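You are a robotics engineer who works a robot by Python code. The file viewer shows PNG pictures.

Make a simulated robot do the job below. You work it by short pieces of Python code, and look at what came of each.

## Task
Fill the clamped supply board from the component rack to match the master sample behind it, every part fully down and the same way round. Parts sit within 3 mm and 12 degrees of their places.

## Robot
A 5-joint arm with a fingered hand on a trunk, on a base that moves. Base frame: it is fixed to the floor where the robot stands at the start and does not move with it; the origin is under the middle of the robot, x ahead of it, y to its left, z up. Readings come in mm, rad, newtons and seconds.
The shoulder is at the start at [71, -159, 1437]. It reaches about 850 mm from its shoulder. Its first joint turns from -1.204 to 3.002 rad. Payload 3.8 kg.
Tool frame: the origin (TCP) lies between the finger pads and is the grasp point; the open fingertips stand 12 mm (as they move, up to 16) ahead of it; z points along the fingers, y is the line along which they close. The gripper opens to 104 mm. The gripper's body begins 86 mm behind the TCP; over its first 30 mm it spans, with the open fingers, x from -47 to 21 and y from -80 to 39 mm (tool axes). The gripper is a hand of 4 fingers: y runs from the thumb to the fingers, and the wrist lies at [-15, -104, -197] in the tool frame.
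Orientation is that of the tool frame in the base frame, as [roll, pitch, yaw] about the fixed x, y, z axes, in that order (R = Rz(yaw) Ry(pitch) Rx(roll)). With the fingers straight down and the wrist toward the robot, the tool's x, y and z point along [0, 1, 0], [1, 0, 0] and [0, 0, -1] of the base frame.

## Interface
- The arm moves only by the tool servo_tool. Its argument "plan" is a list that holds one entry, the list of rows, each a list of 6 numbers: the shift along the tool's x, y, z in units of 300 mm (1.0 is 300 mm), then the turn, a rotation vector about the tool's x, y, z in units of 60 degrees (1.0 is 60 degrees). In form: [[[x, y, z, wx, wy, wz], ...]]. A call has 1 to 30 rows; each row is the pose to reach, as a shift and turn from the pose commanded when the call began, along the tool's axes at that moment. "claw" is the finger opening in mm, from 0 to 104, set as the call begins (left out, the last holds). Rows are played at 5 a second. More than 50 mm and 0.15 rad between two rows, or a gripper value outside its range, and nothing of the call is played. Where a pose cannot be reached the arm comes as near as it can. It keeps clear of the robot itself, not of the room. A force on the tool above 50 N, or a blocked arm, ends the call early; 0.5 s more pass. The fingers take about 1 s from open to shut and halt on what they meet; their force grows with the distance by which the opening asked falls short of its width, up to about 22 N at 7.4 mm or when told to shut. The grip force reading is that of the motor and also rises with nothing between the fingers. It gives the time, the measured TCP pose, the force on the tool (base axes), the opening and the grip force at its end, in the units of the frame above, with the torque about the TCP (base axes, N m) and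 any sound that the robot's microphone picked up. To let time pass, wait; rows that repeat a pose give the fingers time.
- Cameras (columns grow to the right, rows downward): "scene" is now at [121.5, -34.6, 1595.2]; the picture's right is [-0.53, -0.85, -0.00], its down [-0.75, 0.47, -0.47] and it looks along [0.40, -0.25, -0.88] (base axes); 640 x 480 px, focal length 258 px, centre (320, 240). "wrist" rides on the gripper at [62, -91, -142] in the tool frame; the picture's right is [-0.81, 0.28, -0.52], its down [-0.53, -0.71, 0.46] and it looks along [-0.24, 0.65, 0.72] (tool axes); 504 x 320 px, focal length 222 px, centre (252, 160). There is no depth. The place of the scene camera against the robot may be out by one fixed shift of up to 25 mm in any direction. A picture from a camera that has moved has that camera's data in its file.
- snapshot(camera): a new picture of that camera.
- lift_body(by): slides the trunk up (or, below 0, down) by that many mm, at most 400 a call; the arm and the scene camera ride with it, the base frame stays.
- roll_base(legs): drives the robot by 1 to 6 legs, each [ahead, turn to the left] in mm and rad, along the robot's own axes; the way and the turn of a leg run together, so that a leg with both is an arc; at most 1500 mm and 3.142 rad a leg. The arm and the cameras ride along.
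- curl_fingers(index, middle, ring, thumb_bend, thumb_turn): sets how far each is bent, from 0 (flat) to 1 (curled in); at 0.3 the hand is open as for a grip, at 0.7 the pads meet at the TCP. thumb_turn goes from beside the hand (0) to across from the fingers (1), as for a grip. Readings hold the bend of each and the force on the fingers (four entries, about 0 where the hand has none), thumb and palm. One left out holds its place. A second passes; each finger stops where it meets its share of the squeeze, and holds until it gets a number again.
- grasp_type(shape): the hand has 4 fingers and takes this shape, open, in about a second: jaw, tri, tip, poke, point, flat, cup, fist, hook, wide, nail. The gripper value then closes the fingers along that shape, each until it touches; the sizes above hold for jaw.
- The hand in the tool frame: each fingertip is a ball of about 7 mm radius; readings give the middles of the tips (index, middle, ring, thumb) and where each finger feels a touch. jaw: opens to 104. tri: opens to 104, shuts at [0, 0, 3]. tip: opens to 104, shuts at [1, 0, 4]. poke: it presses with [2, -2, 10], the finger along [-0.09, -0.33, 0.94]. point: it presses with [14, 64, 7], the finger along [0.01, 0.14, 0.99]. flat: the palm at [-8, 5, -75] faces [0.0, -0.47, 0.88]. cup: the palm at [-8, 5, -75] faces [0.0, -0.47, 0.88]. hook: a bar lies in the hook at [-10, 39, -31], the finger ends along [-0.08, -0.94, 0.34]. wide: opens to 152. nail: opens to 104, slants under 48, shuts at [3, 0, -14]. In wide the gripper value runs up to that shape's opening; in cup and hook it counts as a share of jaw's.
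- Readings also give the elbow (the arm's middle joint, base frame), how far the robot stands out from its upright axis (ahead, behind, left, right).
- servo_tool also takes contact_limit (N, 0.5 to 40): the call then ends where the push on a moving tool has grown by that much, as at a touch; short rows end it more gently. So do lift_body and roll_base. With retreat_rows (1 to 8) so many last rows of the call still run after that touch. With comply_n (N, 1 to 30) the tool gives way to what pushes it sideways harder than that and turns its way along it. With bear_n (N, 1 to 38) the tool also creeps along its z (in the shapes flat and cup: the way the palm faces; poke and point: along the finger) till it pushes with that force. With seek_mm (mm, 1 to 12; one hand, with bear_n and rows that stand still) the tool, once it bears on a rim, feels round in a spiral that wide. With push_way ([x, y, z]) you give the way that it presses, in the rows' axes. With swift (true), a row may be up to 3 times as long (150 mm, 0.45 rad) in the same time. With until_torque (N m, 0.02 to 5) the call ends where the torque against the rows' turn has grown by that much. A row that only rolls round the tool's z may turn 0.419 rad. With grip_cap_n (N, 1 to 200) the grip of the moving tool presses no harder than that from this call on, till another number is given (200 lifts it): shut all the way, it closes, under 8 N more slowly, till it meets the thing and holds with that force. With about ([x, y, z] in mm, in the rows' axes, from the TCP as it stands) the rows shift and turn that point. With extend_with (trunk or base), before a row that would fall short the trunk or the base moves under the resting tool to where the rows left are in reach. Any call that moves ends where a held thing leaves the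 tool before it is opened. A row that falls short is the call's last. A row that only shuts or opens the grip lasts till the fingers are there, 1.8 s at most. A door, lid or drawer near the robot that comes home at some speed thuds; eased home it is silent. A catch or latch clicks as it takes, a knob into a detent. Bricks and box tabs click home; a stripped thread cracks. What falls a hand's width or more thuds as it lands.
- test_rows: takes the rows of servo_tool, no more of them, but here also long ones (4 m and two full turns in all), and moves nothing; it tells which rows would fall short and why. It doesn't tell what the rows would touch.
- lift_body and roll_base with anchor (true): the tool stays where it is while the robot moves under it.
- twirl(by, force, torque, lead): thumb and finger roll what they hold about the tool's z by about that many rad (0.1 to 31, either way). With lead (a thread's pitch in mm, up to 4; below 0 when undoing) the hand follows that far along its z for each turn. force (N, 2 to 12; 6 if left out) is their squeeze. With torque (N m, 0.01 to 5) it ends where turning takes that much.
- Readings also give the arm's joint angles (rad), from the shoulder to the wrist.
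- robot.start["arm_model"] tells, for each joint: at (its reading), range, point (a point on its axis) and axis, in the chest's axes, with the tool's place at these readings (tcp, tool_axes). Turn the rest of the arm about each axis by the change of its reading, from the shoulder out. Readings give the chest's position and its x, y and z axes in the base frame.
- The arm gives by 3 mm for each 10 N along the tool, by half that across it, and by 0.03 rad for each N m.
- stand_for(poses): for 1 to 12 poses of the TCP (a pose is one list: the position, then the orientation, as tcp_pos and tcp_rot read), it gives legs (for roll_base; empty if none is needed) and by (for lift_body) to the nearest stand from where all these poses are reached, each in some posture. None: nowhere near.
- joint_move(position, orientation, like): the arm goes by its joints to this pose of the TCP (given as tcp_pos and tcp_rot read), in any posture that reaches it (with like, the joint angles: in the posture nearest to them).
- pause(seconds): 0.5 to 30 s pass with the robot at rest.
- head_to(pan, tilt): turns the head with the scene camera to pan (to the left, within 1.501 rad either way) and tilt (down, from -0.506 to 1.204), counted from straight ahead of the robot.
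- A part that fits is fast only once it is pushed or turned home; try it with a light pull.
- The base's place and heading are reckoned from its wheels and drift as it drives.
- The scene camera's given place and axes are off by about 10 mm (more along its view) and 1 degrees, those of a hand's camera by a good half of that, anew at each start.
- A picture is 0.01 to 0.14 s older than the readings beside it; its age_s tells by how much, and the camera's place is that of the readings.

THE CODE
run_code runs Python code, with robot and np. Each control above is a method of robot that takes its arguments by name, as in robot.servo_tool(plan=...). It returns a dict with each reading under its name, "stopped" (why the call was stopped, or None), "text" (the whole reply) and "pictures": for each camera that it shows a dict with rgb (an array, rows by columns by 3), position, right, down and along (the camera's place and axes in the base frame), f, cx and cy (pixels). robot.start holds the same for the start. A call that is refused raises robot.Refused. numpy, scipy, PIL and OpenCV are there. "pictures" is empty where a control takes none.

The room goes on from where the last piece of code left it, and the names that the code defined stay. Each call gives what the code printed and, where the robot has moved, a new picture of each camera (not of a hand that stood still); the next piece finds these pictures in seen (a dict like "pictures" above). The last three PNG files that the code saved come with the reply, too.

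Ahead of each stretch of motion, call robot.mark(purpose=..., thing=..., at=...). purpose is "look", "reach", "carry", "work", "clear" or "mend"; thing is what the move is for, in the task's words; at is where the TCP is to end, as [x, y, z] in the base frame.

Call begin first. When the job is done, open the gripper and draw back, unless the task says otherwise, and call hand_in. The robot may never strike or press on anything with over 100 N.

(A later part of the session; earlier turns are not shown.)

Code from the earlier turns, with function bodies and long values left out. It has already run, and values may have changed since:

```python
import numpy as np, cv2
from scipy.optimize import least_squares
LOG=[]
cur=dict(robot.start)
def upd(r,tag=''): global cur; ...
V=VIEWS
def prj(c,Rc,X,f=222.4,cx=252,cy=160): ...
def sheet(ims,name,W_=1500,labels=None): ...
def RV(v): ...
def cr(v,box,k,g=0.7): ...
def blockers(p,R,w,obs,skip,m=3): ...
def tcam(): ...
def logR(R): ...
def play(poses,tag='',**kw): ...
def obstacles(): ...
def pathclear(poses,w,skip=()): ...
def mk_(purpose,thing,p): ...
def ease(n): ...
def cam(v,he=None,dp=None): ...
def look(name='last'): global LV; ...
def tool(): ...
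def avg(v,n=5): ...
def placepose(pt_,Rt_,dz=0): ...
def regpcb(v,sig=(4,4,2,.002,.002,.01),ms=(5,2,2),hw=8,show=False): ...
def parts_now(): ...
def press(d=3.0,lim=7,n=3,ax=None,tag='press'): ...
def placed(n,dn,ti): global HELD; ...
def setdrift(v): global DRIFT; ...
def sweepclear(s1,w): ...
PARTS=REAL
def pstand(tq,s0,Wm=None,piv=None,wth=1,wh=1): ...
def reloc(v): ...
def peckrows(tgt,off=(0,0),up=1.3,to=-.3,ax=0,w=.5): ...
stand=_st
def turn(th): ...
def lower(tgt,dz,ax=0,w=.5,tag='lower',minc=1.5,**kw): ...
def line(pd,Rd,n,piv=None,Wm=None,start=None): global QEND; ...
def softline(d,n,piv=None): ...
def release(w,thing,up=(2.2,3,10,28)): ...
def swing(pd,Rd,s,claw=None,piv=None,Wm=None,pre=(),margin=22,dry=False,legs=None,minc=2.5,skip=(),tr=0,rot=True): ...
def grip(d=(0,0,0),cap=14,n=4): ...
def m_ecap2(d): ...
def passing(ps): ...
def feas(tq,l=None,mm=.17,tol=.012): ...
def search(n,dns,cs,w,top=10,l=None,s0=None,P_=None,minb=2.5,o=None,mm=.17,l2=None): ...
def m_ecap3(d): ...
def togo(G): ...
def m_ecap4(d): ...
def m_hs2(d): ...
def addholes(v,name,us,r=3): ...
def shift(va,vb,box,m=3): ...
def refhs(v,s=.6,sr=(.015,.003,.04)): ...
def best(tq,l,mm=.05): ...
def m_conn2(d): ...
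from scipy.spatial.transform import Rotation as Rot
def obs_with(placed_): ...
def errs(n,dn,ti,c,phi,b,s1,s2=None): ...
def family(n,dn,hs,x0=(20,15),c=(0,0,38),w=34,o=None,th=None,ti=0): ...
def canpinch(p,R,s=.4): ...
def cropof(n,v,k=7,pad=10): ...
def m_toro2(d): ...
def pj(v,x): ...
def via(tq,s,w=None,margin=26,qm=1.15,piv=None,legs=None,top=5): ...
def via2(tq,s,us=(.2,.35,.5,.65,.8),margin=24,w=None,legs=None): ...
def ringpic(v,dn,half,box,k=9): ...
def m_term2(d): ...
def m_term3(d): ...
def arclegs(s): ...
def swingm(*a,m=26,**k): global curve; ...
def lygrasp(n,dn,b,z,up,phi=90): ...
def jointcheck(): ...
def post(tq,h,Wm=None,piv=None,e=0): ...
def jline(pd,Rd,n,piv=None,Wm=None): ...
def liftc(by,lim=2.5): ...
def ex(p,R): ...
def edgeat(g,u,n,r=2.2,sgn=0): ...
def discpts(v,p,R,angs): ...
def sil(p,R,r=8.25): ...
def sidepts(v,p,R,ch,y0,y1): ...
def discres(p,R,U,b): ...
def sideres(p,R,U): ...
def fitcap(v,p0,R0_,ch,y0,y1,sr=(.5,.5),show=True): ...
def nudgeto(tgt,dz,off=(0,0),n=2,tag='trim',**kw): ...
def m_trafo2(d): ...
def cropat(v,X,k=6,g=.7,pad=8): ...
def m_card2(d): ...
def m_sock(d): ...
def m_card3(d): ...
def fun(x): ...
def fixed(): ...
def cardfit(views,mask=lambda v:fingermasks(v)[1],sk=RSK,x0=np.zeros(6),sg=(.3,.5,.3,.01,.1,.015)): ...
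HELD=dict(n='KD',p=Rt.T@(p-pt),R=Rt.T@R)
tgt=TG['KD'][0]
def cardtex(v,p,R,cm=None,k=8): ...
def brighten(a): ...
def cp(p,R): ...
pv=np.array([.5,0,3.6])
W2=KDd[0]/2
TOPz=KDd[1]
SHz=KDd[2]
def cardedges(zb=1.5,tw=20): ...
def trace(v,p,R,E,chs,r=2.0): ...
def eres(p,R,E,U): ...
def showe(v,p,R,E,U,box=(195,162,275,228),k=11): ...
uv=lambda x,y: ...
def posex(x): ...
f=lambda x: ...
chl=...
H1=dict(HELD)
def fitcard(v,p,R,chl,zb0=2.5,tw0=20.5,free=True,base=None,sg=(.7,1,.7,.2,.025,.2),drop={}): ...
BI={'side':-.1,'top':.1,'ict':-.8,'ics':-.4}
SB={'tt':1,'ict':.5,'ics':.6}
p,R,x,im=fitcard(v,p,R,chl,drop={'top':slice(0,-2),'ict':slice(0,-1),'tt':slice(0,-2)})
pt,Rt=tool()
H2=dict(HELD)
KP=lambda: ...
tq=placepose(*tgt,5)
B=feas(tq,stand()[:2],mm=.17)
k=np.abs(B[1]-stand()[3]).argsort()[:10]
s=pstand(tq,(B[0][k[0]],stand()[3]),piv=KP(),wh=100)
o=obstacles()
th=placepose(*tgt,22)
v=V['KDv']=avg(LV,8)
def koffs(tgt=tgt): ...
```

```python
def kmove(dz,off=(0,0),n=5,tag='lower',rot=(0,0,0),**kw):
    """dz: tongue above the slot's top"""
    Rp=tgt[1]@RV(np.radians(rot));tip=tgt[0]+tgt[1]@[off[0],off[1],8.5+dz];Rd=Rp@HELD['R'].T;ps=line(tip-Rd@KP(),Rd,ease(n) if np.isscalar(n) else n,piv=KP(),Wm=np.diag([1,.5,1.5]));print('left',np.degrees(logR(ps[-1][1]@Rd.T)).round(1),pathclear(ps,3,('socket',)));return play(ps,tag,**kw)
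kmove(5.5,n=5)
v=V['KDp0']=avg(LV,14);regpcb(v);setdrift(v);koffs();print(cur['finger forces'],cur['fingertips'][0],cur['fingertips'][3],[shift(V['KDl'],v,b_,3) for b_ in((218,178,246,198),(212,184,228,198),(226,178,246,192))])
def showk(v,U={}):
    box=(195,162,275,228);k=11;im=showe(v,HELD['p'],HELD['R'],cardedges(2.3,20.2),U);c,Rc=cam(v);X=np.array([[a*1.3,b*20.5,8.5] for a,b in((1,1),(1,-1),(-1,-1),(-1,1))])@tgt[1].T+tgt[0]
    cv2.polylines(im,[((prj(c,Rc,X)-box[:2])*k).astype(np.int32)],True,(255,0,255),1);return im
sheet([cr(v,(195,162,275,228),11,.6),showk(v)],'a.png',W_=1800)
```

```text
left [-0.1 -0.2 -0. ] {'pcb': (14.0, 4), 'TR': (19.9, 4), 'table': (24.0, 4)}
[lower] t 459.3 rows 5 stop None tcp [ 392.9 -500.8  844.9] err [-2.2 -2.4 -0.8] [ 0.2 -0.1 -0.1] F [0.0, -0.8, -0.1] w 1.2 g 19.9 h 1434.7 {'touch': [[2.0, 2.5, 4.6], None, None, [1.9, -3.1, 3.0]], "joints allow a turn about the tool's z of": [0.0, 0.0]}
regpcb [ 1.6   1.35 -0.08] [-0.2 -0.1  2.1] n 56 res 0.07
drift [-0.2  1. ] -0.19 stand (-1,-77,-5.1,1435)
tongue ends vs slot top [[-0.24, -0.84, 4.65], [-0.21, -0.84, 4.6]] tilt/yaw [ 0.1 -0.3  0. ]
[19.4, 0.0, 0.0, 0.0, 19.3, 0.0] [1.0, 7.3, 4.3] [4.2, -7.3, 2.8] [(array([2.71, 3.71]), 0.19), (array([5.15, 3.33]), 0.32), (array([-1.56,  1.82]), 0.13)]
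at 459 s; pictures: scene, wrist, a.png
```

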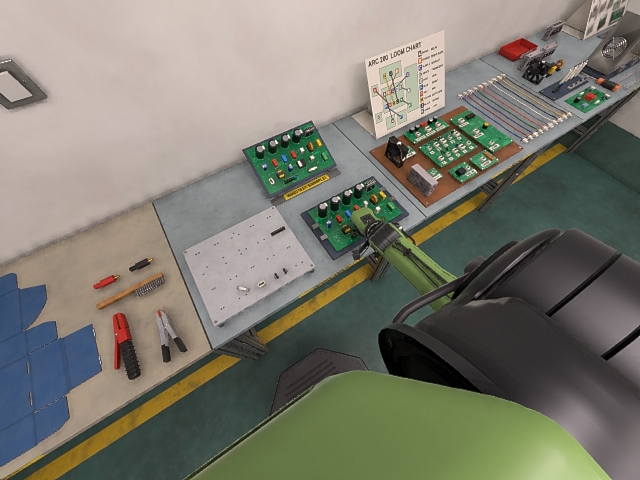

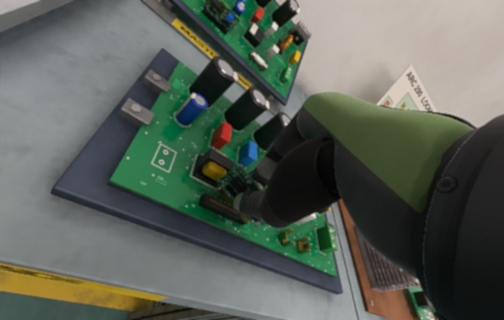

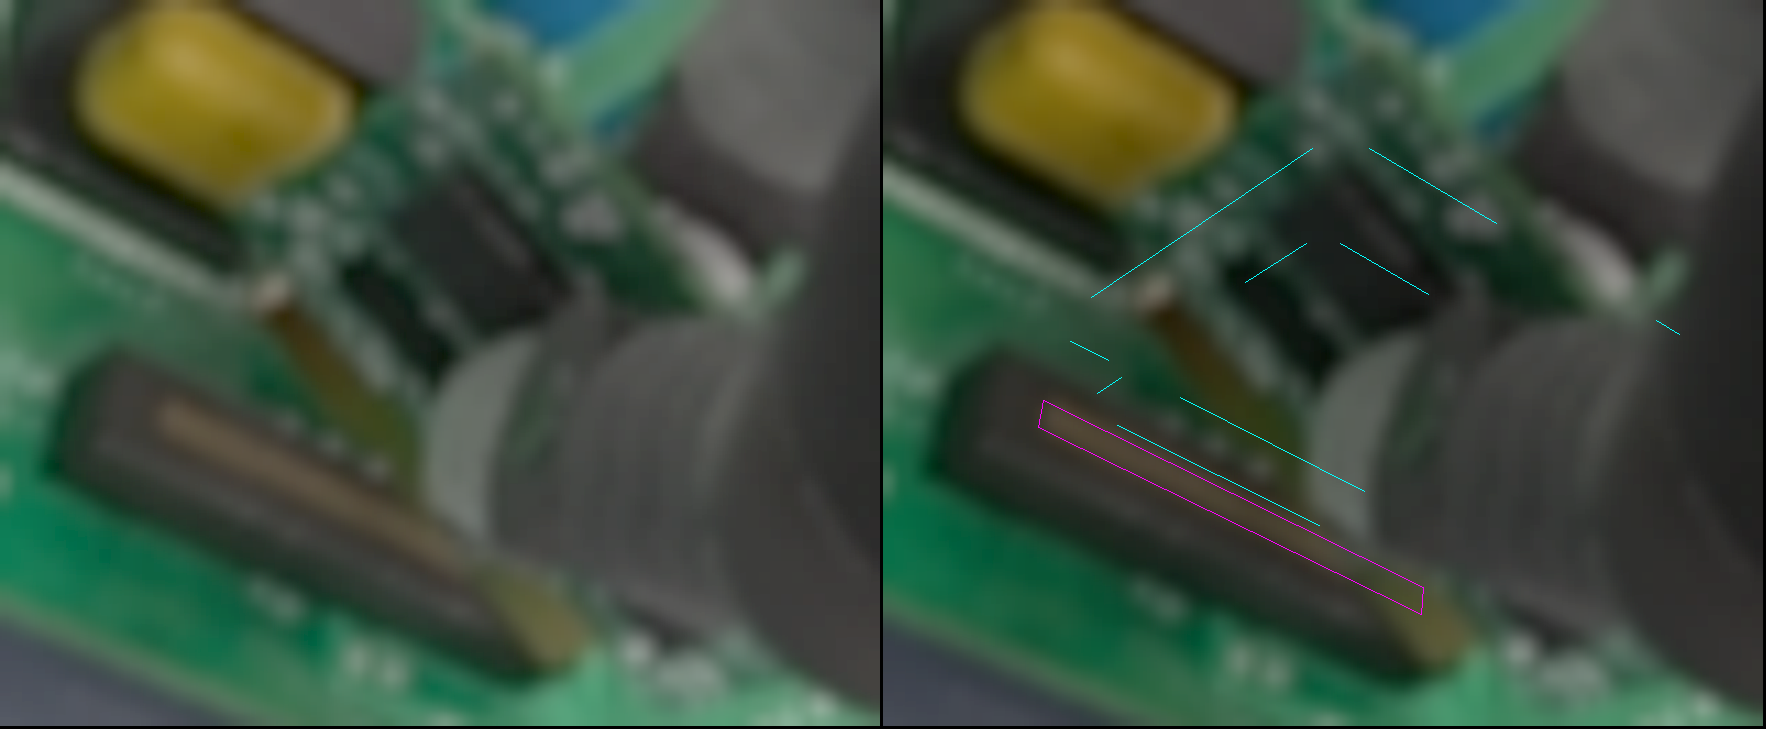

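```python
v=V['KDp0']=avg(v,16)
uv2=lambda x,y:np.array([195+x/11,162+y/11])
pts=[((.8,W2,TOPz),uv2(487,28),1),((0,W2,SHz),uv2(228,232),.8),((-.8,20.2,2.3),uv2(250,303),.6),((-.8,-20.2,2.3),uv2(540,672),.6),((-.8,21.3,33.2),uv2(462,150),1)]
def posex(x,base=H2):Q=RV(x[3:6]);return pv+Q@(base['p']-pv)+x[:3],Q@base['R']
f=lambda x:np.r_[np.concatenate([(prj(*tcam(),posex(x)[0]+posex(x)[1]@np.array(a))-u)/w for a,u,w in pts]),x/[2.5,1,1,.2,.1,1],cp(*posex(x))]
s_=least_squares(f,np.r_[1.5,0,0,0,0,.4]);x=s_.x;print(x[:3],np.degrees(x[3:]),s_.fun.round(1));p,R=posex(x)
def cardedges(zb=1.5,tw=20):
    return {'side':((.8,W2,13),(.8,W2,37)),'top':((.8,18,TOPz),(.8,3,TOPz)),'sh':((-.8,26.5,SHz),(-.8,23,SHz)),'tb':((-.8,17,zb),(-.8,2,zb)),'tb2':((-.8,-12,zb),(-.8,-18,zb)),'tt':((-.8,16,SHz),(-.8,5,SHz)),
            'te':((0,tw,zb+1.5),(0,tw,7)),'te2':((-.8,-tw,zb+1.2),(-.8,-tw,7.5)),'ict':((-.8,20,33.2),(-.8,8,33.2)),'ics':((-.8,21.3,26),(-.8,21.3,31.5))}
sheet([showe(v,p,R,cardedges(2.3,20.2),{},k=13)],'a.png');pt,Rt=tool();print(Rot.from_matrix(Rt@R).as_euler('xyz',degrees=True))
```

```text
[2.37 0.39 0.41] [-0.93 -4.52 27.46] [ 0.4  0.6  0.6 -3.1 -1.5  1.2  1.1  0.4  0.   0.9  0.9  0.4  0.4 -0.1 -0.8  0.5  0.1 -0. ]
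[  0.75  -5.6  -32.39]
at 459 s; pictures: a.png
```

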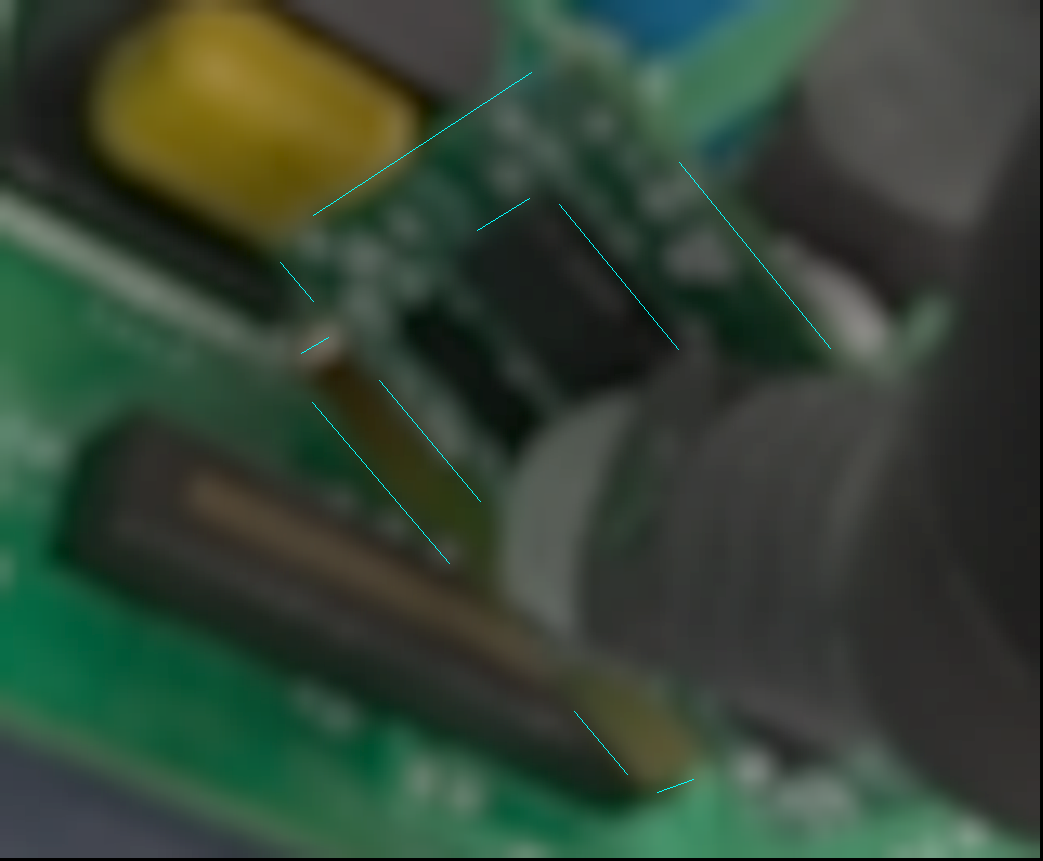

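```python
H3=dict(n='KD',p=p,R=R);BI={'side':0,'top':0,'ict':-.3,'ics':-.4};SB={'tt':.6,'ict':.5,'ics':.6,'top':.6,'side':.6}
chl={'side':(1,0,-.3),'top':(1,0,0),'ict':(0,1,0),'ics':(0,1,0),'tb':(1,-.6,-.4),'tb2':(1,.5,-1),'te2':(0,1,0),'tt':(.3,-.5,-1)}
p,R,x,im=fitcard(v,p,R,chl,2.3,20.2,free=False,base=H3,sg=(1,1,.7,.1,.04,.1),drop={'side':slice(0,14),'top':slice(6,None)});sheet([im],'a.png')
HELD.update(p=p,R=R);koffs()
tq=placepose(*tgt,5);B=feas(tq,stand()[:2],mm=.12);k=np.argsort(B[0]);print([(round(B[0][i]),int(B[1][i]),B[2][i].round(2).tolist()) for i in k[::max(1,len(k)//14)]])
o=obstacles();print(blockers(*placepose(*tgt,0),4,o,('KD',),15),blockers(*placepose(*tgt,0),16,o,('KD',),15),pathclear([tool()],3))
```

```text
shift [-0.45  0.17 -0.8 ] turn [1.  0.  0.6] sd [0.8 0.9 0.8] zb,tw [ 2.3 20.2] [0.01 0.01] {'side': -0.16, 'top': 0.08, 'ict': -0.13, 'ics': 0.14, 'tb': 0.0, 'tb2': 0.23, 'te2': -0.12, 'tt': -0.45} [-0.2 -0.3] tongue [ 1.57  0.13 31.88]
tongue ends vs slot top [[9.7, -3.48, 5.35], [-9.07, 1.2, 4.93]] tilt/yaw [ -0.6  -4.8 -28. ]
[(7, 1320, [-0.79, 1.24, 1.76, -0.24, 1.07]), (9, 1340, [-0.78, 1.16, 1.7, -0.2, 1.02]), (10, 1350, [-0.77, 1.13, 1.66, -0.19, 0.99]), (11, 1360, [-0.76, 1.09, 1.63, -0.17, 0.97]), (12, 1370, [-0.76, 1.06, 1.59, -0.15, 0.95]), (13, 1380, [-0.75, 1.02, 1.56, -0.12, 0.93]), (14, 1390, [-0.74, 0.99, 1.52, -0.1, 0.91]), (15, 1400, [-0.73, 0.96, 1.48, -0.08, 0.89]), (16, 1410, [-0.71, 0.93, 1.43, -0.05, 0.87]), (17, 1420, [-0.7, 0.9, 1.39, -0.03, 0.85]), (18, 1430, [-0.69, 0.87, 1.34, 0.0, 0.83]), (19, 1440, [-0.67, 0.85, 1.29, 0.03, 0.82]), (20, 1450, [-0.65, 0.82, 1.24, 0.06, 0.8]), (21, 1460, [-0.64, 0.79, 1.18, 0.1, 0.78]), (22, 1470, [-0.61, 0.77, 1.12, 0.13, 0.77])]
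{'socket': 15, 'TR': 14} {'TR': 10} {'socket': (6.2, 0), 'TR': (7.2, 0), 'pcb': (13.4, 0)}
at 459 s; pictures: a.png
```

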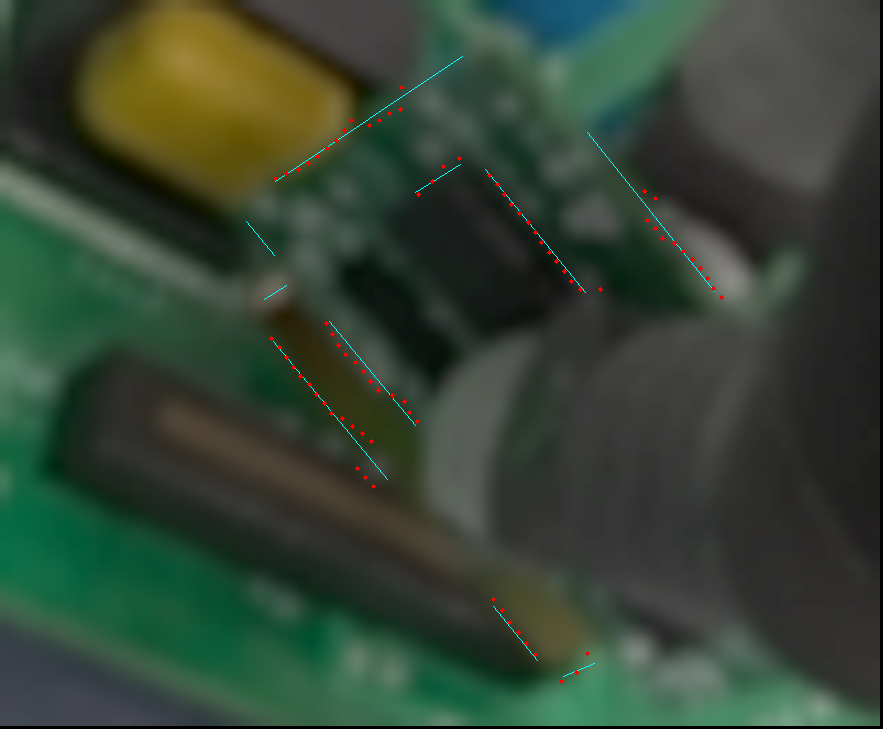

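```python
H4=dict(HELD);s=pstand(placepose(*tgt,5),(18.5,stand()[3]),piv=KP(),wh=100);th=placepose(*tgt,14)
res=via2(th,s,us=(0,.2,.35,.5),margin=20)
```

```text
stand (-1,-77,18.4,1435) [-0.68  0.86  1.32  0.02  0.82] [0. 0. 0.]
0 40 [-0.27  0.52  1.62 -0.54  0.46] {'E1': (24.8, 14), 'rsock': (26.7, 29), 'rack': (27.5, 29)} end offset [135. 194.  37.] start [ 395. -499.  885.]
0.2 48 [-0.4   0.65  1.63 -0.45  0.59] {'E1': (24.6, 21), 'TR': (27.1, 14), 'rack': (28.3, 29)} end offset [106. 147.  35.] start [ 349. -531.  883.]
0.35 48 [-0.49  0.74  1.61 -0.37  0.67] {'E1': (22.3, 26), 'TR': (23.5, 19), 'E2': (34.0, 15)} end offset [ 84. 114.  31.] start [ 316. -553.  879.]
0.5 48 [-0.58  0.83  1.59 -0.3   0.77] {'TR': (22.9, 24), 'E1': (23.0, 29), 'E2': (33.5, 19)} end offset [63. 83. 31.] start [ 284. -572.  878.]
at 459 s; pictures: none, as the robot has not moved
```

```python
mk_('mend','card',placepose(*tgt,0)[0])
pt,Rt=tool();ps=softline([0,0,42],ease(4));print(pathclear(ps,3));play(ps,'raise')
v=avg(LV,3);print(cur['finger forces'],cur['fingertips'][0],cur['fingertips'][3],shift(V['KDp0'],v,(222,172,246,196),3))
sw=sweepclear(s,3);print(sw);assert list(sw.values())[0][0]>15
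turn(s[2]);v=V['KDt']=avg(LV,10);print(cur['finger forces'],cur['fingertips'][0],cur['fingertips'][3],shift(V['KDp0'],v,(222,172,246,196),3))
sheet([showe(v,HELD['p'],HELD['R'],cardedges(2.3,20.2),{})],'a.png')
```

```text
{'TR': (10.4, 0), 'socket': (15.1, 0), 'pcb': (23.0, 0)}
[raise] t 460.6 rows 4 stop None tcp [ 395.1 -498.1  887.4] err [0.4 1.2 0.5] [-0.1  0.2 -0.1] F [0.6, 0.4, -0.6] w 0.9 g 20.7 h 1434.7 {'touch': [[1.7, 2.5, 4.3], None, None, [1.3, -2.6, 3.1]], "joints allow a turn about the tool's z of": [0.0, 0.0]}
[19.3, 0.1, 0.0, 0.1, 19.3, 0.1] [1.0, 7.3, 4.3] [2.2, -8.5, 3.3] (array([-0.28,  2.23]), 0.72)
{'E1': (28.3, 19), 'rsock': (28.4, 39), 'rack': (29.9, 33)}
turn 23.5 None stand (-1,-77,18.8,1435) wanted 18.4
[18.7, 0.0, 0.0, 0.0, 18.8, 0.0] [1.0, 7.3, 4.3] [-0.5, -6.9, 2.7] (array([-1.39, -1.8 ]), 0.14)
at 462 s; pictures: scene, wrist, a.png
```

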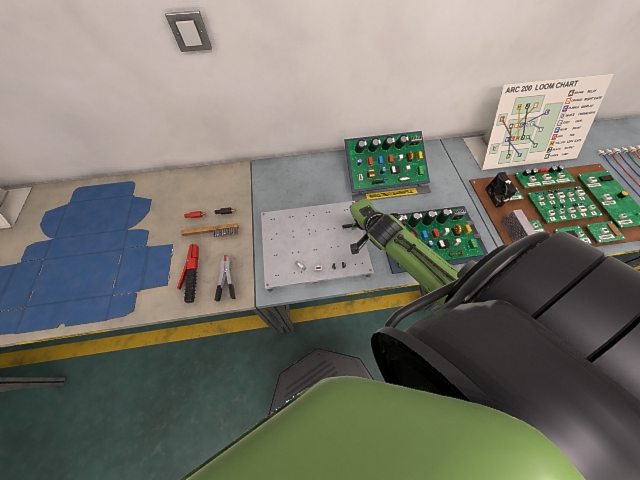

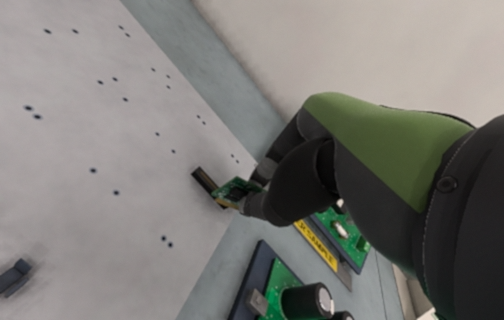

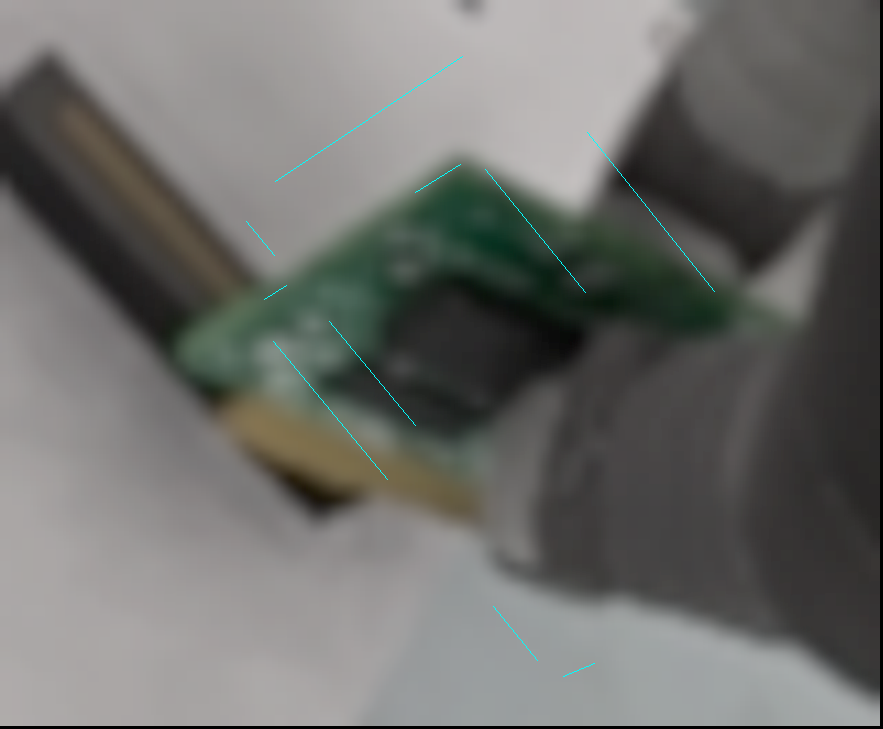

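```python
import inspect
v=avg(LV,8);V['KDu']=v
from PIL import Image
Image.fromarray(cv2.resize(v['rgb'].astype(np.uint8),None,fx=2,fy=2,interpolation=cv2.INTER_CUBIC)).save('a.png')
s=robot.snapshot(camera='scene')
Image.fromarray(cv2.resize(s['pictures']['scene']['rgb'],None,fx=2,fy=2,interpolation=cv2.INTER_CUBIC)).save('b.png')
print(chl, pv, BI, SB)
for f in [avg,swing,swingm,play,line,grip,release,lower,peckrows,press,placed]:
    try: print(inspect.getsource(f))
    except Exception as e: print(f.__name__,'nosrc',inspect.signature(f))
```

```text
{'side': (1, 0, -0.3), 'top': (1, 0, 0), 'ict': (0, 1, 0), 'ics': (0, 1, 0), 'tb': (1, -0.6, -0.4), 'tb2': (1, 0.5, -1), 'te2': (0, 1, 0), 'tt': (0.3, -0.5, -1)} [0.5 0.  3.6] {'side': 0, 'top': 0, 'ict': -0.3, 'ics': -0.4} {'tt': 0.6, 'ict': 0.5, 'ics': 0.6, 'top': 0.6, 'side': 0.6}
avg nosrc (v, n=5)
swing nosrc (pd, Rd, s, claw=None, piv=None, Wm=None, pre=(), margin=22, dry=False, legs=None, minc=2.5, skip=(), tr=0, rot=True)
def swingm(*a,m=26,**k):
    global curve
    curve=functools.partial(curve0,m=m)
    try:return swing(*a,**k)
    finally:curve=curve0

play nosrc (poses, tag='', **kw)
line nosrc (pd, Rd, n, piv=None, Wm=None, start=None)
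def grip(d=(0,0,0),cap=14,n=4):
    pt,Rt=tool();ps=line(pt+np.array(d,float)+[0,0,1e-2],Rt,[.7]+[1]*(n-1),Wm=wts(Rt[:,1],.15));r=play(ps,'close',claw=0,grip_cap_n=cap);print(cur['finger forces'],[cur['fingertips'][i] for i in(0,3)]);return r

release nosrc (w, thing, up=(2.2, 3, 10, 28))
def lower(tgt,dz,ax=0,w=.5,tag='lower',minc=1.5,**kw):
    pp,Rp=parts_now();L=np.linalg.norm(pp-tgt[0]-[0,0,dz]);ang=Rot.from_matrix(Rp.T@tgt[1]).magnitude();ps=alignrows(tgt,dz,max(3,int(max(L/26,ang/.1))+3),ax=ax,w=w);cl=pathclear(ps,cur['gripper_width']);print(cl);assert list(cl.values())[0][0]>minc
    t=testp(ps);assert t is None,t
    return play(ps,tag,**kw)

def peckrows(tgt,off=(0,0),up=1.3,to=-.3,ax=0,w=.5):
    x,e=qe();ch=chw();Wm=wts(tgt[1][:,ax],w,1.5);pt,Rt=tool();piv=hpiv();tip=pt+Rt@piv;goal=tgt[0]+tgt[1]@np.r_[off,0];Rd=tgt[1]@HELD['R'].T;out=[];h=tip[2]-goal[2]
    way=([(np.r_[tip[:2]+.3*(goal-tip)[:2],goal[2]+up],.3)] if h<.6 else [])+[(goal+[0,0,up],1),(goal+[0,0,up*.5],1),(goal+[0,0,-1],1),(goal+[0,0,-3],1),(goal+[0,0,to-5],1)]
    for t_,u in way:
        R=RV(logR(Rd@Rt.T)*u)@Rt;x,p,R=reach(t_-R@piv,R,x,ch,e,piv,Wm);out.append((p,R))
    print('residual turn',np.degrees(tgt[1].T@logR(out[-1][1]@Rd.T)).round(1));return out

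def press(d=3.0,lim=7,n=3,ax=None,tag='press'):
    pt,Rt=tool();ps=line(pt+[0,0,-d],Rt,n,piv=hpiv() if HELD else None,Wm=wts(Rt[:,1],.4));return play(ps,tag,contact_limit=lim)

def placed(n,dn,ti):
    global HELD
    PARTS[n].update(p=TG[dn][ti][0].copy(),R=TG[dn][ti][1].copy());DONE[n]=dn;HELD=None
at 462 s; pictures: a.png, b.png
```

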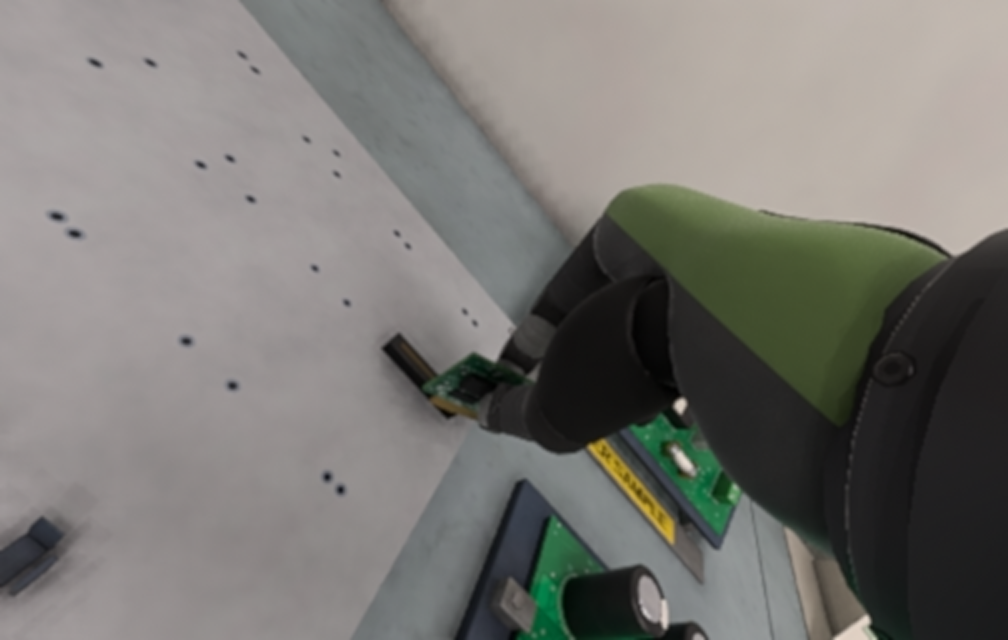

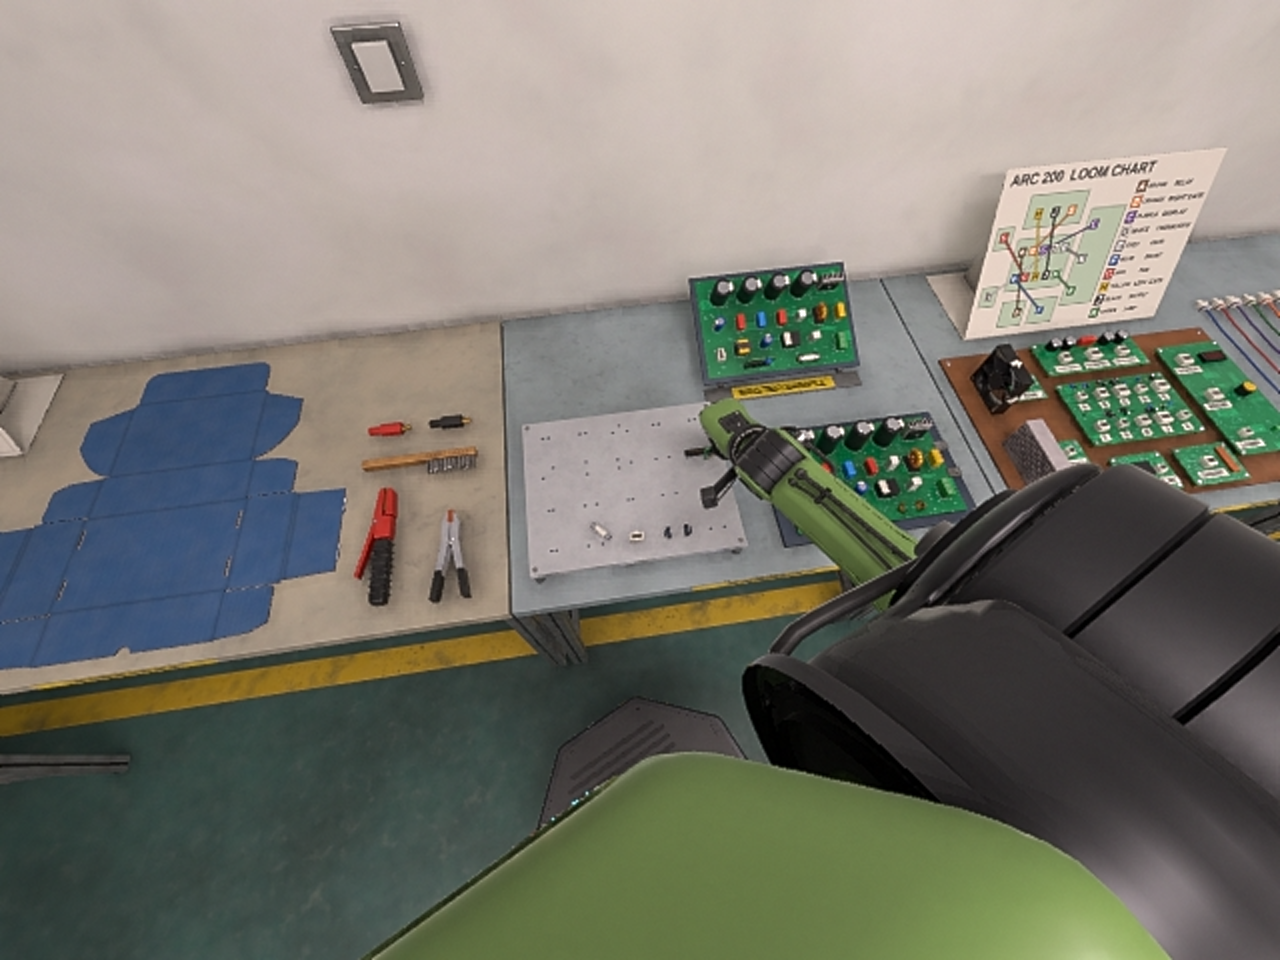

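```python
for r in LOG[-16:]:
    if isinstance(r,dict): print(r['time_s'],r['tcp_pos'],r['tcp_rot'],'idx',r['fingertips'][0],'th',r['fingertips'][3],r['finger forces'][0],r['finger forces'][4],r['gripper_width'],r['touch'][0],r['touch'][3],r['bend'],r['contact_force'])
    else: print(type(r),r if not isinstance(r,tuple) else [type(x) for x in r])
ims=[cr(V[k],(190,155,290,235),5,.7) for k in ['KDg','KDl','KDv','KDp0','KDt','KDu']]
sheet(ims,'a.png')
```

```text
<class 'tuple'> [<class 'str'>, <class 'dict'>]
<class 'tuple'> [<class 'str'>, <class 'dict'>]
<class 'tuple'> [<class 'str'>, <class 'dict'>]
<class 'tuple'> [<class 'str'>, <class 'dict'>]
<class 'tuple'> [<class 'str'>, <class 'dict'>]
<class 'tuple'> [<class 'str'>, <class 'dict'>]
<class 'tuple'> [<class 'str'>, <class 'dict'>]
<class 'tuple'> [<class 'str'>, <class 'dict'>]
<class 'tuple'> [<class 'str'>, <class 'dict'>]
<class 'tuple'> [<class 'str'>, <class 'dict'>]
<class 'tuple'> [<class 'str'>, <class 'dict'>]
<class 'tuple'> [<class 'str'>, <class 'dict'>]
<class 'tuple'> [<class 'str'>, <class 'dict'>]
<class 'tuple'> [<class 'str'>, <class 'dict'>]
<class 'tuple'> [<class 'str'>, <class 'dict'>]
<class 'tuple'> [<class 'str'>, <class 'dict'>]
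at 462 s; pictures: a.png
```

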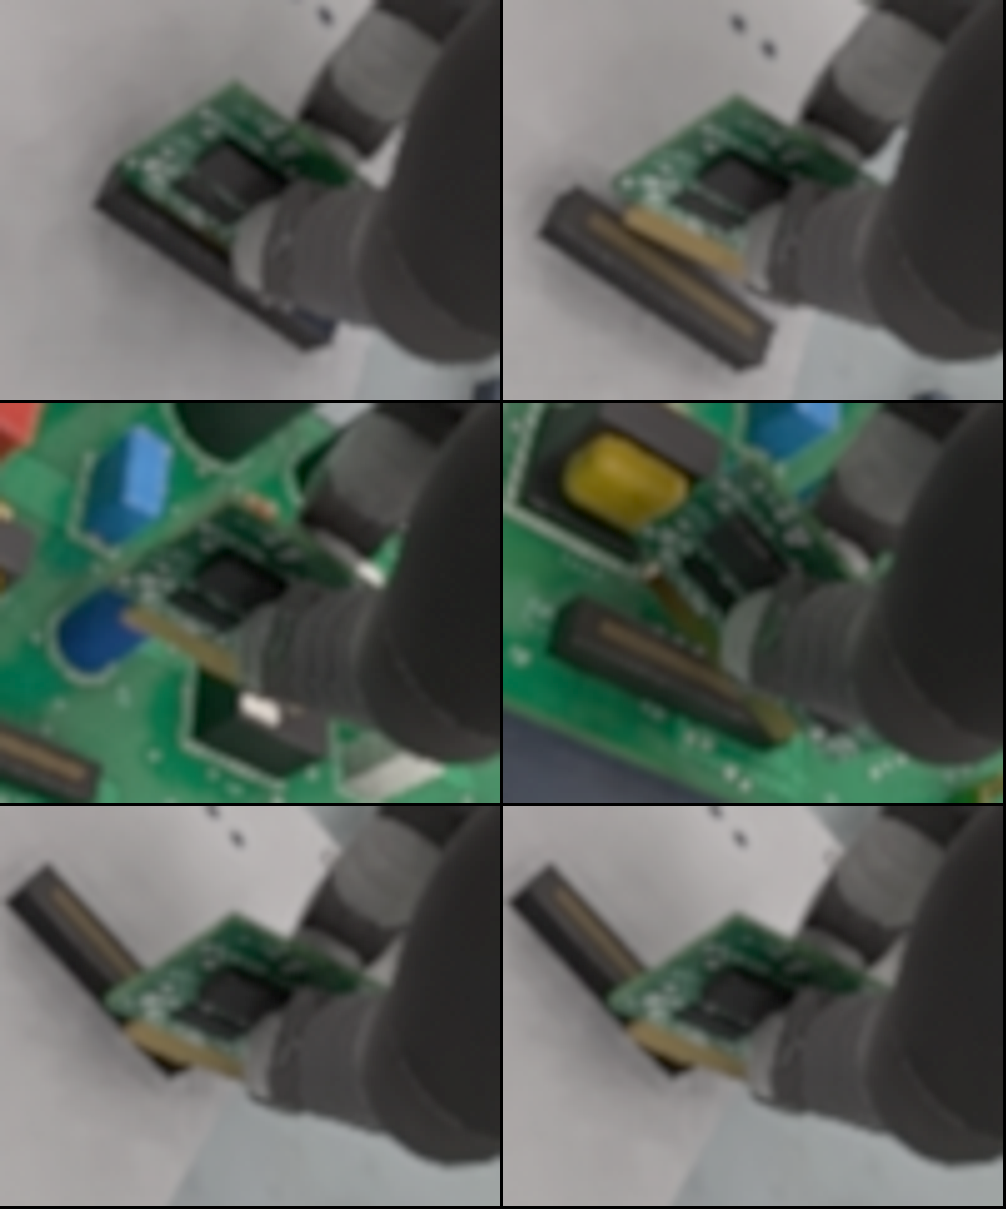

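```python
for tag,r in LOG[-11:]:
    t=r.get('touch',[None]*4)
    print(tag,r.get('time_s'),r.get('tcp_pos'),r.get('tcp_rot'),'idx',r['fingertips'][0],'th',r['fingertips'][3],r['finger forces'][0],r['finger forces'][4],r['gripper_width'],t[0],t[3],r['bend'],r['contact_force'],r['joint angles'],r['stopped'])
```

```text
release 444.0 [433.3, -485.4, 844.8] [-3.112, -0.321, 1.531] idx [-0.1, 22.0, 4.3] th [-0.2, -24.0, 1.9] 0.2 0.1 33.8 None None [0.58, 0.97, 0.97, 0.57, 1.0] [0.4, -1.0, 0.4] [-0.789, 0.902, 0.0, 0.946, 0.0, 0.45, 1.581] None
swing 447.2 [557.6, -286.9, 894.4] [3.086, 0.15, 1.471] idx [0.2, 17.1, 4.7] th [0.3, -18.6, 3.3] 0.1 0.0 17.5 None None [0.61, 0.93, 0.95, 0.63, 1.0] [0.1, -0.4, -0.2] [-0.389, 0.747, 0.0, 1.672, 0.0, -0.927, 1.058] None
near 448.6 [565.4, -285.1, 857.6] [3.108, 0.142, 1.484] idx [0.2, 17.1, 4.7] th [0.3, -18.6, 3.3] 0.0 0.0 17.5 None None [0.61, 0.93, 0.95, 0.63, 1.0] [-0.2, -0.5, -0.5] [-0.312, 0.67, 0.0, 1.515, 0.0, -0.824, 0.965] None
centre 449.5 [559.2, -284.9, 860.4] [3.11, 0.14, 1.484] idx [0.2, 17.1, 4.7] th [0.3, -18.6, 3.3] 0.0 0.0 17.5 None None [0.61, 0.93, 0.95, 0.63, 1.0] [0.1, -0.2, -0.5] [-0.326, 0.675, 0.0, 1.532, 0.0, -0.831, 0.976] None
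close 451.8 [559.6, -284.6, 860.4] [3.111, 0.137, 1.485] idx [1.3, 7.0, 3.9] th [-0.4, -7.9, 3.4] 20.1 19.3 0.7 [1.9, 3.6, 4.3] [-0.1, -2.6, 3.2] [0.69, 1.0, 1.0, 0.69, 1.0] [0.3, -0.6, -0.4] [-0.325, 0.674, 0.0, 1.532, 0.0, -0.831, 0.976] None
pull 453.4 [560.7, -285.1, 879.8] [3.102, 0.165, 1.483] idx [1.3, 7.0, 3.9] th [-0.4, -7.9, 3.4] 19.4 19.4 0.0 [0.8, 3.7, 4.0] [0.3, -2.8, 3.6] [0.69, 1.0, 1.0, 0.7, 1.0] [-0.6, 0.1, 0.0] [-0.347, 0.709, 0.0, 1.613, 0.0, -0.909, 0.993] None
swing 455.1 [570.9, -165.0, 899.0] [2.914, 0.157, 1.97] idx [1.3, 7.0, 3.9] th [-0.4, -7.9, 3.4] 20.3 20.3 0.0 [0.9, 3.4, 4.0] [0.5, -2.4, 3.0] [0.69, 1.0, 1.0, 0.7, 1.0] [-0.1, 0.1, -0.3] [-0.305, 0.569, 0.0, 1.681, 0.0, -0.586, 0.524] None
turn 457.4 [388.9, -505.1, 898.9] [2.913, 0.157, 1.288] idx [1.3, 7.0, 3.9] th [-0.4, -6.2, 3.0] 20.1 20.1 0.0 [1.5, 2.5, 4.1] [1.1, -3.3, 2.5] [0.69, 1.0, 1.0, 0.7, 1.0] [-0.7, 0.1, 0.2] [-0.305, 0.569, 0.0, 1.679, 0.0, -0.585, 0.524] None
lower 459.3 [395.4, -498.8, 844.2] [2.964, 0.162, 1.289] idx [1.0, 7.3, 4.3] th [4.2, -7.3, 2.8] 19.4 19.3 1.2 [2.0, 2.5, 4.6] [1.9, -3.1, 3.0] [0.69, 1.0, 1.0, 0.69, 1.0] [0.0, -0.8, -0.1] [-0.206, 0.454, 0.0, 1.463, 0.0, -0.499, 0.398] None
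raise 460.6 [396.3, -498.1, 887.4] [2.962, 0.183, 1.282] idx [1.0, 7.3, 4.3] th [2.2, -8.5, 3.3] 19.3 19.3 0.9 [1.7, 2.5, 4.3] [1.3, -2.6, 3.1] [0.69, 1.0, 1.0, 0.69, 1.0] [0.6, 0.4, -0.6] [-0.248, 0.513, 0.0, 1.642, 0.0, -0.649, 0.445] None
turn 462.4 [532.0, -304.3, 887.1] [2.962, 0.183, 1.695] idx [1.0, 7.3, 4.3] th [-0.5, -6.9, 2.7] 18.7 18.8 0.4 [-0.5, 3.1, 4.4] [-0.5, -2.1, 3.2] [0.7, 1.0, 1.0, 0.7, 1.0] [-0.3, 0.1, 0.8] [-0.246, 0.51, 0.0, 1.641, 0.0, -0.649, 0.442] None
at 462 s; pictures: none, as the robot has not moved
```

```python
ims=[];TT=[]
for i in range(6):
    r=robot.pause(seconds=.7);upd(r,'pause') if upd.__code__.co_argcount>1 else upd(r)
    print(r['time_s'],r['fingertips'][0],r['fingertips'][3],r['touch'][0],r['touch'][3],r['finger forces'][0],r['gripper_width'])
    w=robot.snapshot(camera='wrist')['pictures']['wrist'];TT.append(w);ims.append(cr(w,(190,155,290,235),5,.7))
sheet(ims,'a.png')
```

```text
463.1 [1.0, 7.3, 4.3] [-0.5, -6.9, 2.7] [0.9, 2.7, 4.5] [-0.1, -3.4, 3.4] 19.7 0.4
463.8 [1.0, 7.3, 4.3] [0.4, -6.8, 2.1] [1.0, 3.5, 3.8] [-0.1, -3.2, 3.0] 19.8 1.6
464.4 [1.0, 7.3, 4.3] [0.4, -6.8, 2.1] [1.3, 2.3, 4.7] [0.5, -2.8, 2.7] 19.8 1.6
465.1 [1.0, 7.3, 4.3] [2.6, -8.2, 3.3] [1.0, 3.3, 3.4] [2.4, -2.6, 3.9] 18.5 1.5
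465.9 [1.0, 7.3, 4.3] [2.6, -8.2, 3.3] [1.0, 3.4, 4.2] [2.2, -3.6, 3.5] 18.4 1.5
466.6 [1.0, 7.3, 4.3] [2.4, -7.3, 2.0] [0.3, 3.0, 4.0] [0.5, -3.0, 2.9] 18.5 1.5
at 467 s; pictures: scene, wrist, a.png
```

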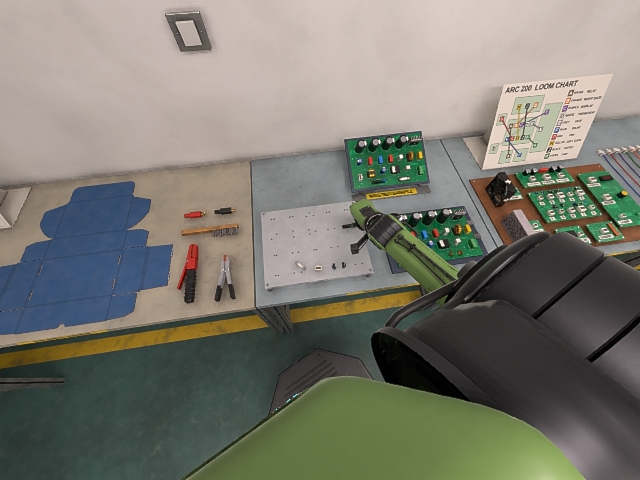

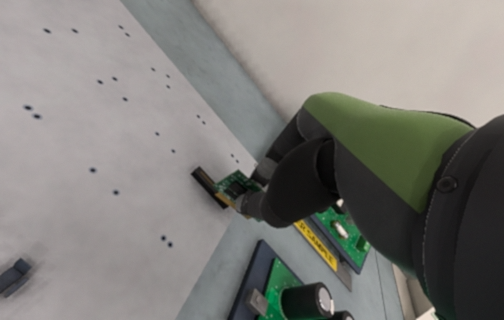

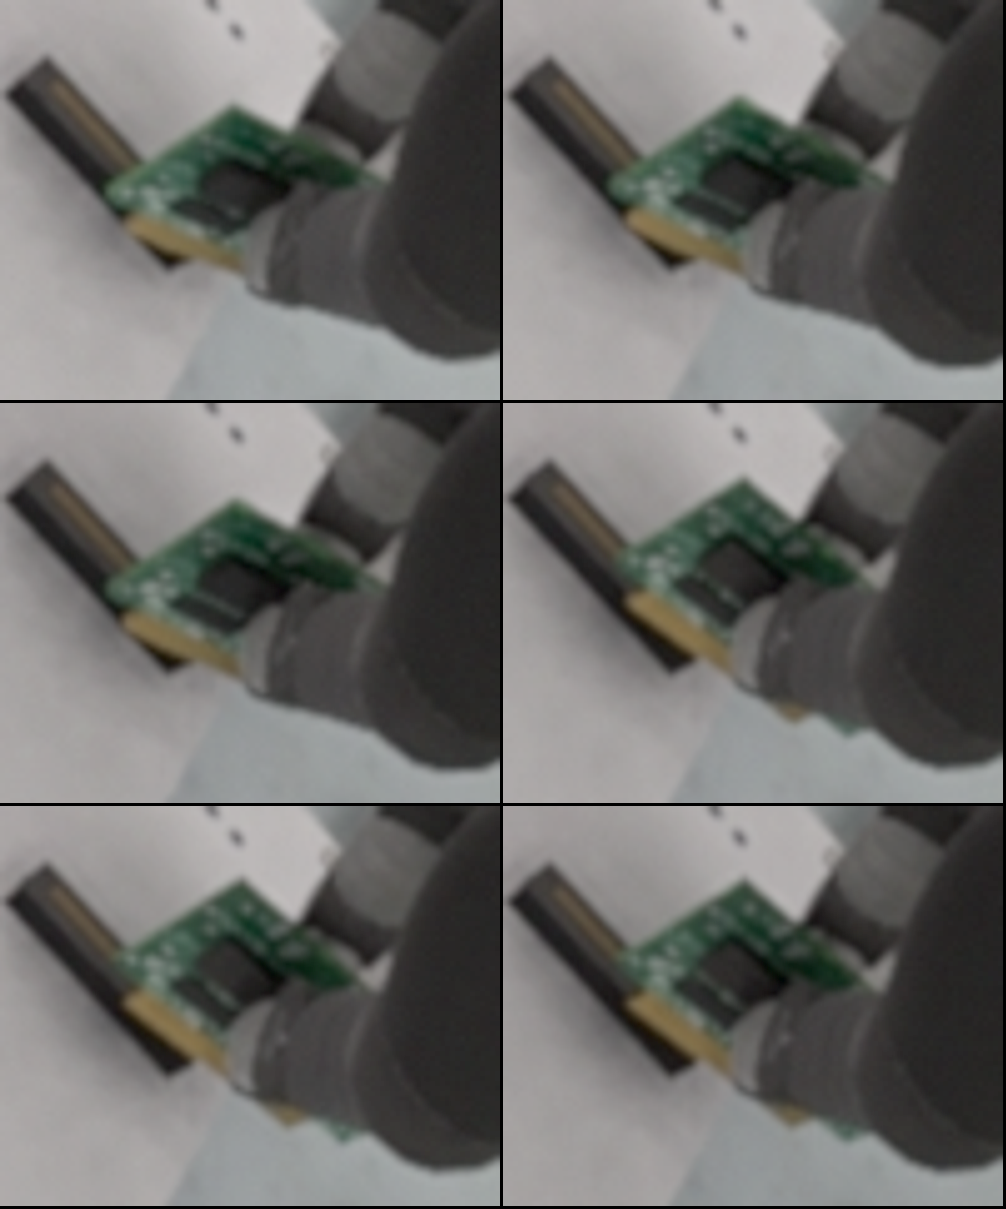

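```python
mk_('mend','plug-in card',tool()[0])
r=robot.servo_tool(plan=[[[0]*6]*3],grip_cap_n=10);upd(r,'cap')
ims=[]
def watch(r):
    print(r['time_s'],r['fingertips'][0],r['fingertips'][3],r['touch'][0],r['touch'][3],r['finger forces'][0],r['gripper_width'])
    w=robot.snapshot(camera='wrist')['pictures']['wrist'];ims.append(cr(w,(190,155,290,235),4,.7))
watch(r)
for i in range(5):
    r=robot.pause(seconds=.9);upd(r,'pause');watch(r)
sheet(ims,'a.png')
```

```text
467.6 [9.4, 4.8, 4.2] [-0.9, -6.8, 2.9] [6.2, 2.1, 4.1] [2.9, -4.3, 2.7] 8.4 0.3
468.5 [1.2, 6.3, 4.4] [4.6, -9.5, 3.2] [2.6, 2.7, 4.3] [3.1, -4.5, 2.8] 9.2 1.8
469.4 [1.0, 7.0, 4.5] [3.0, -9.1, 3.5] [2.0, 3.0, 4.1] [2.1, -3.7, 2.4] 9.4 1.4
470.3 [1.0, 7.0, 4.5] [1.4, -8.8, 3.1] [2.2, 2.4, 2.8] [1.1, -4.0, 3.3] 9.6 1.4
471.2 [4.3, 7.6, 4.3] [0.0, -8.0, 3.1] [3.4, 2.8, 4.3] [1.2, -2.5, 3.1] 8.9 0.3
472.1 [0.8, 6.2, 3.9] [0.0, -8.0, 3.1] [0.4, 3.2, 4.5] [1.1, -3.2, 2.8] 9.9 0.0
at 472 s; pictures: scene, wrist, a.png
```

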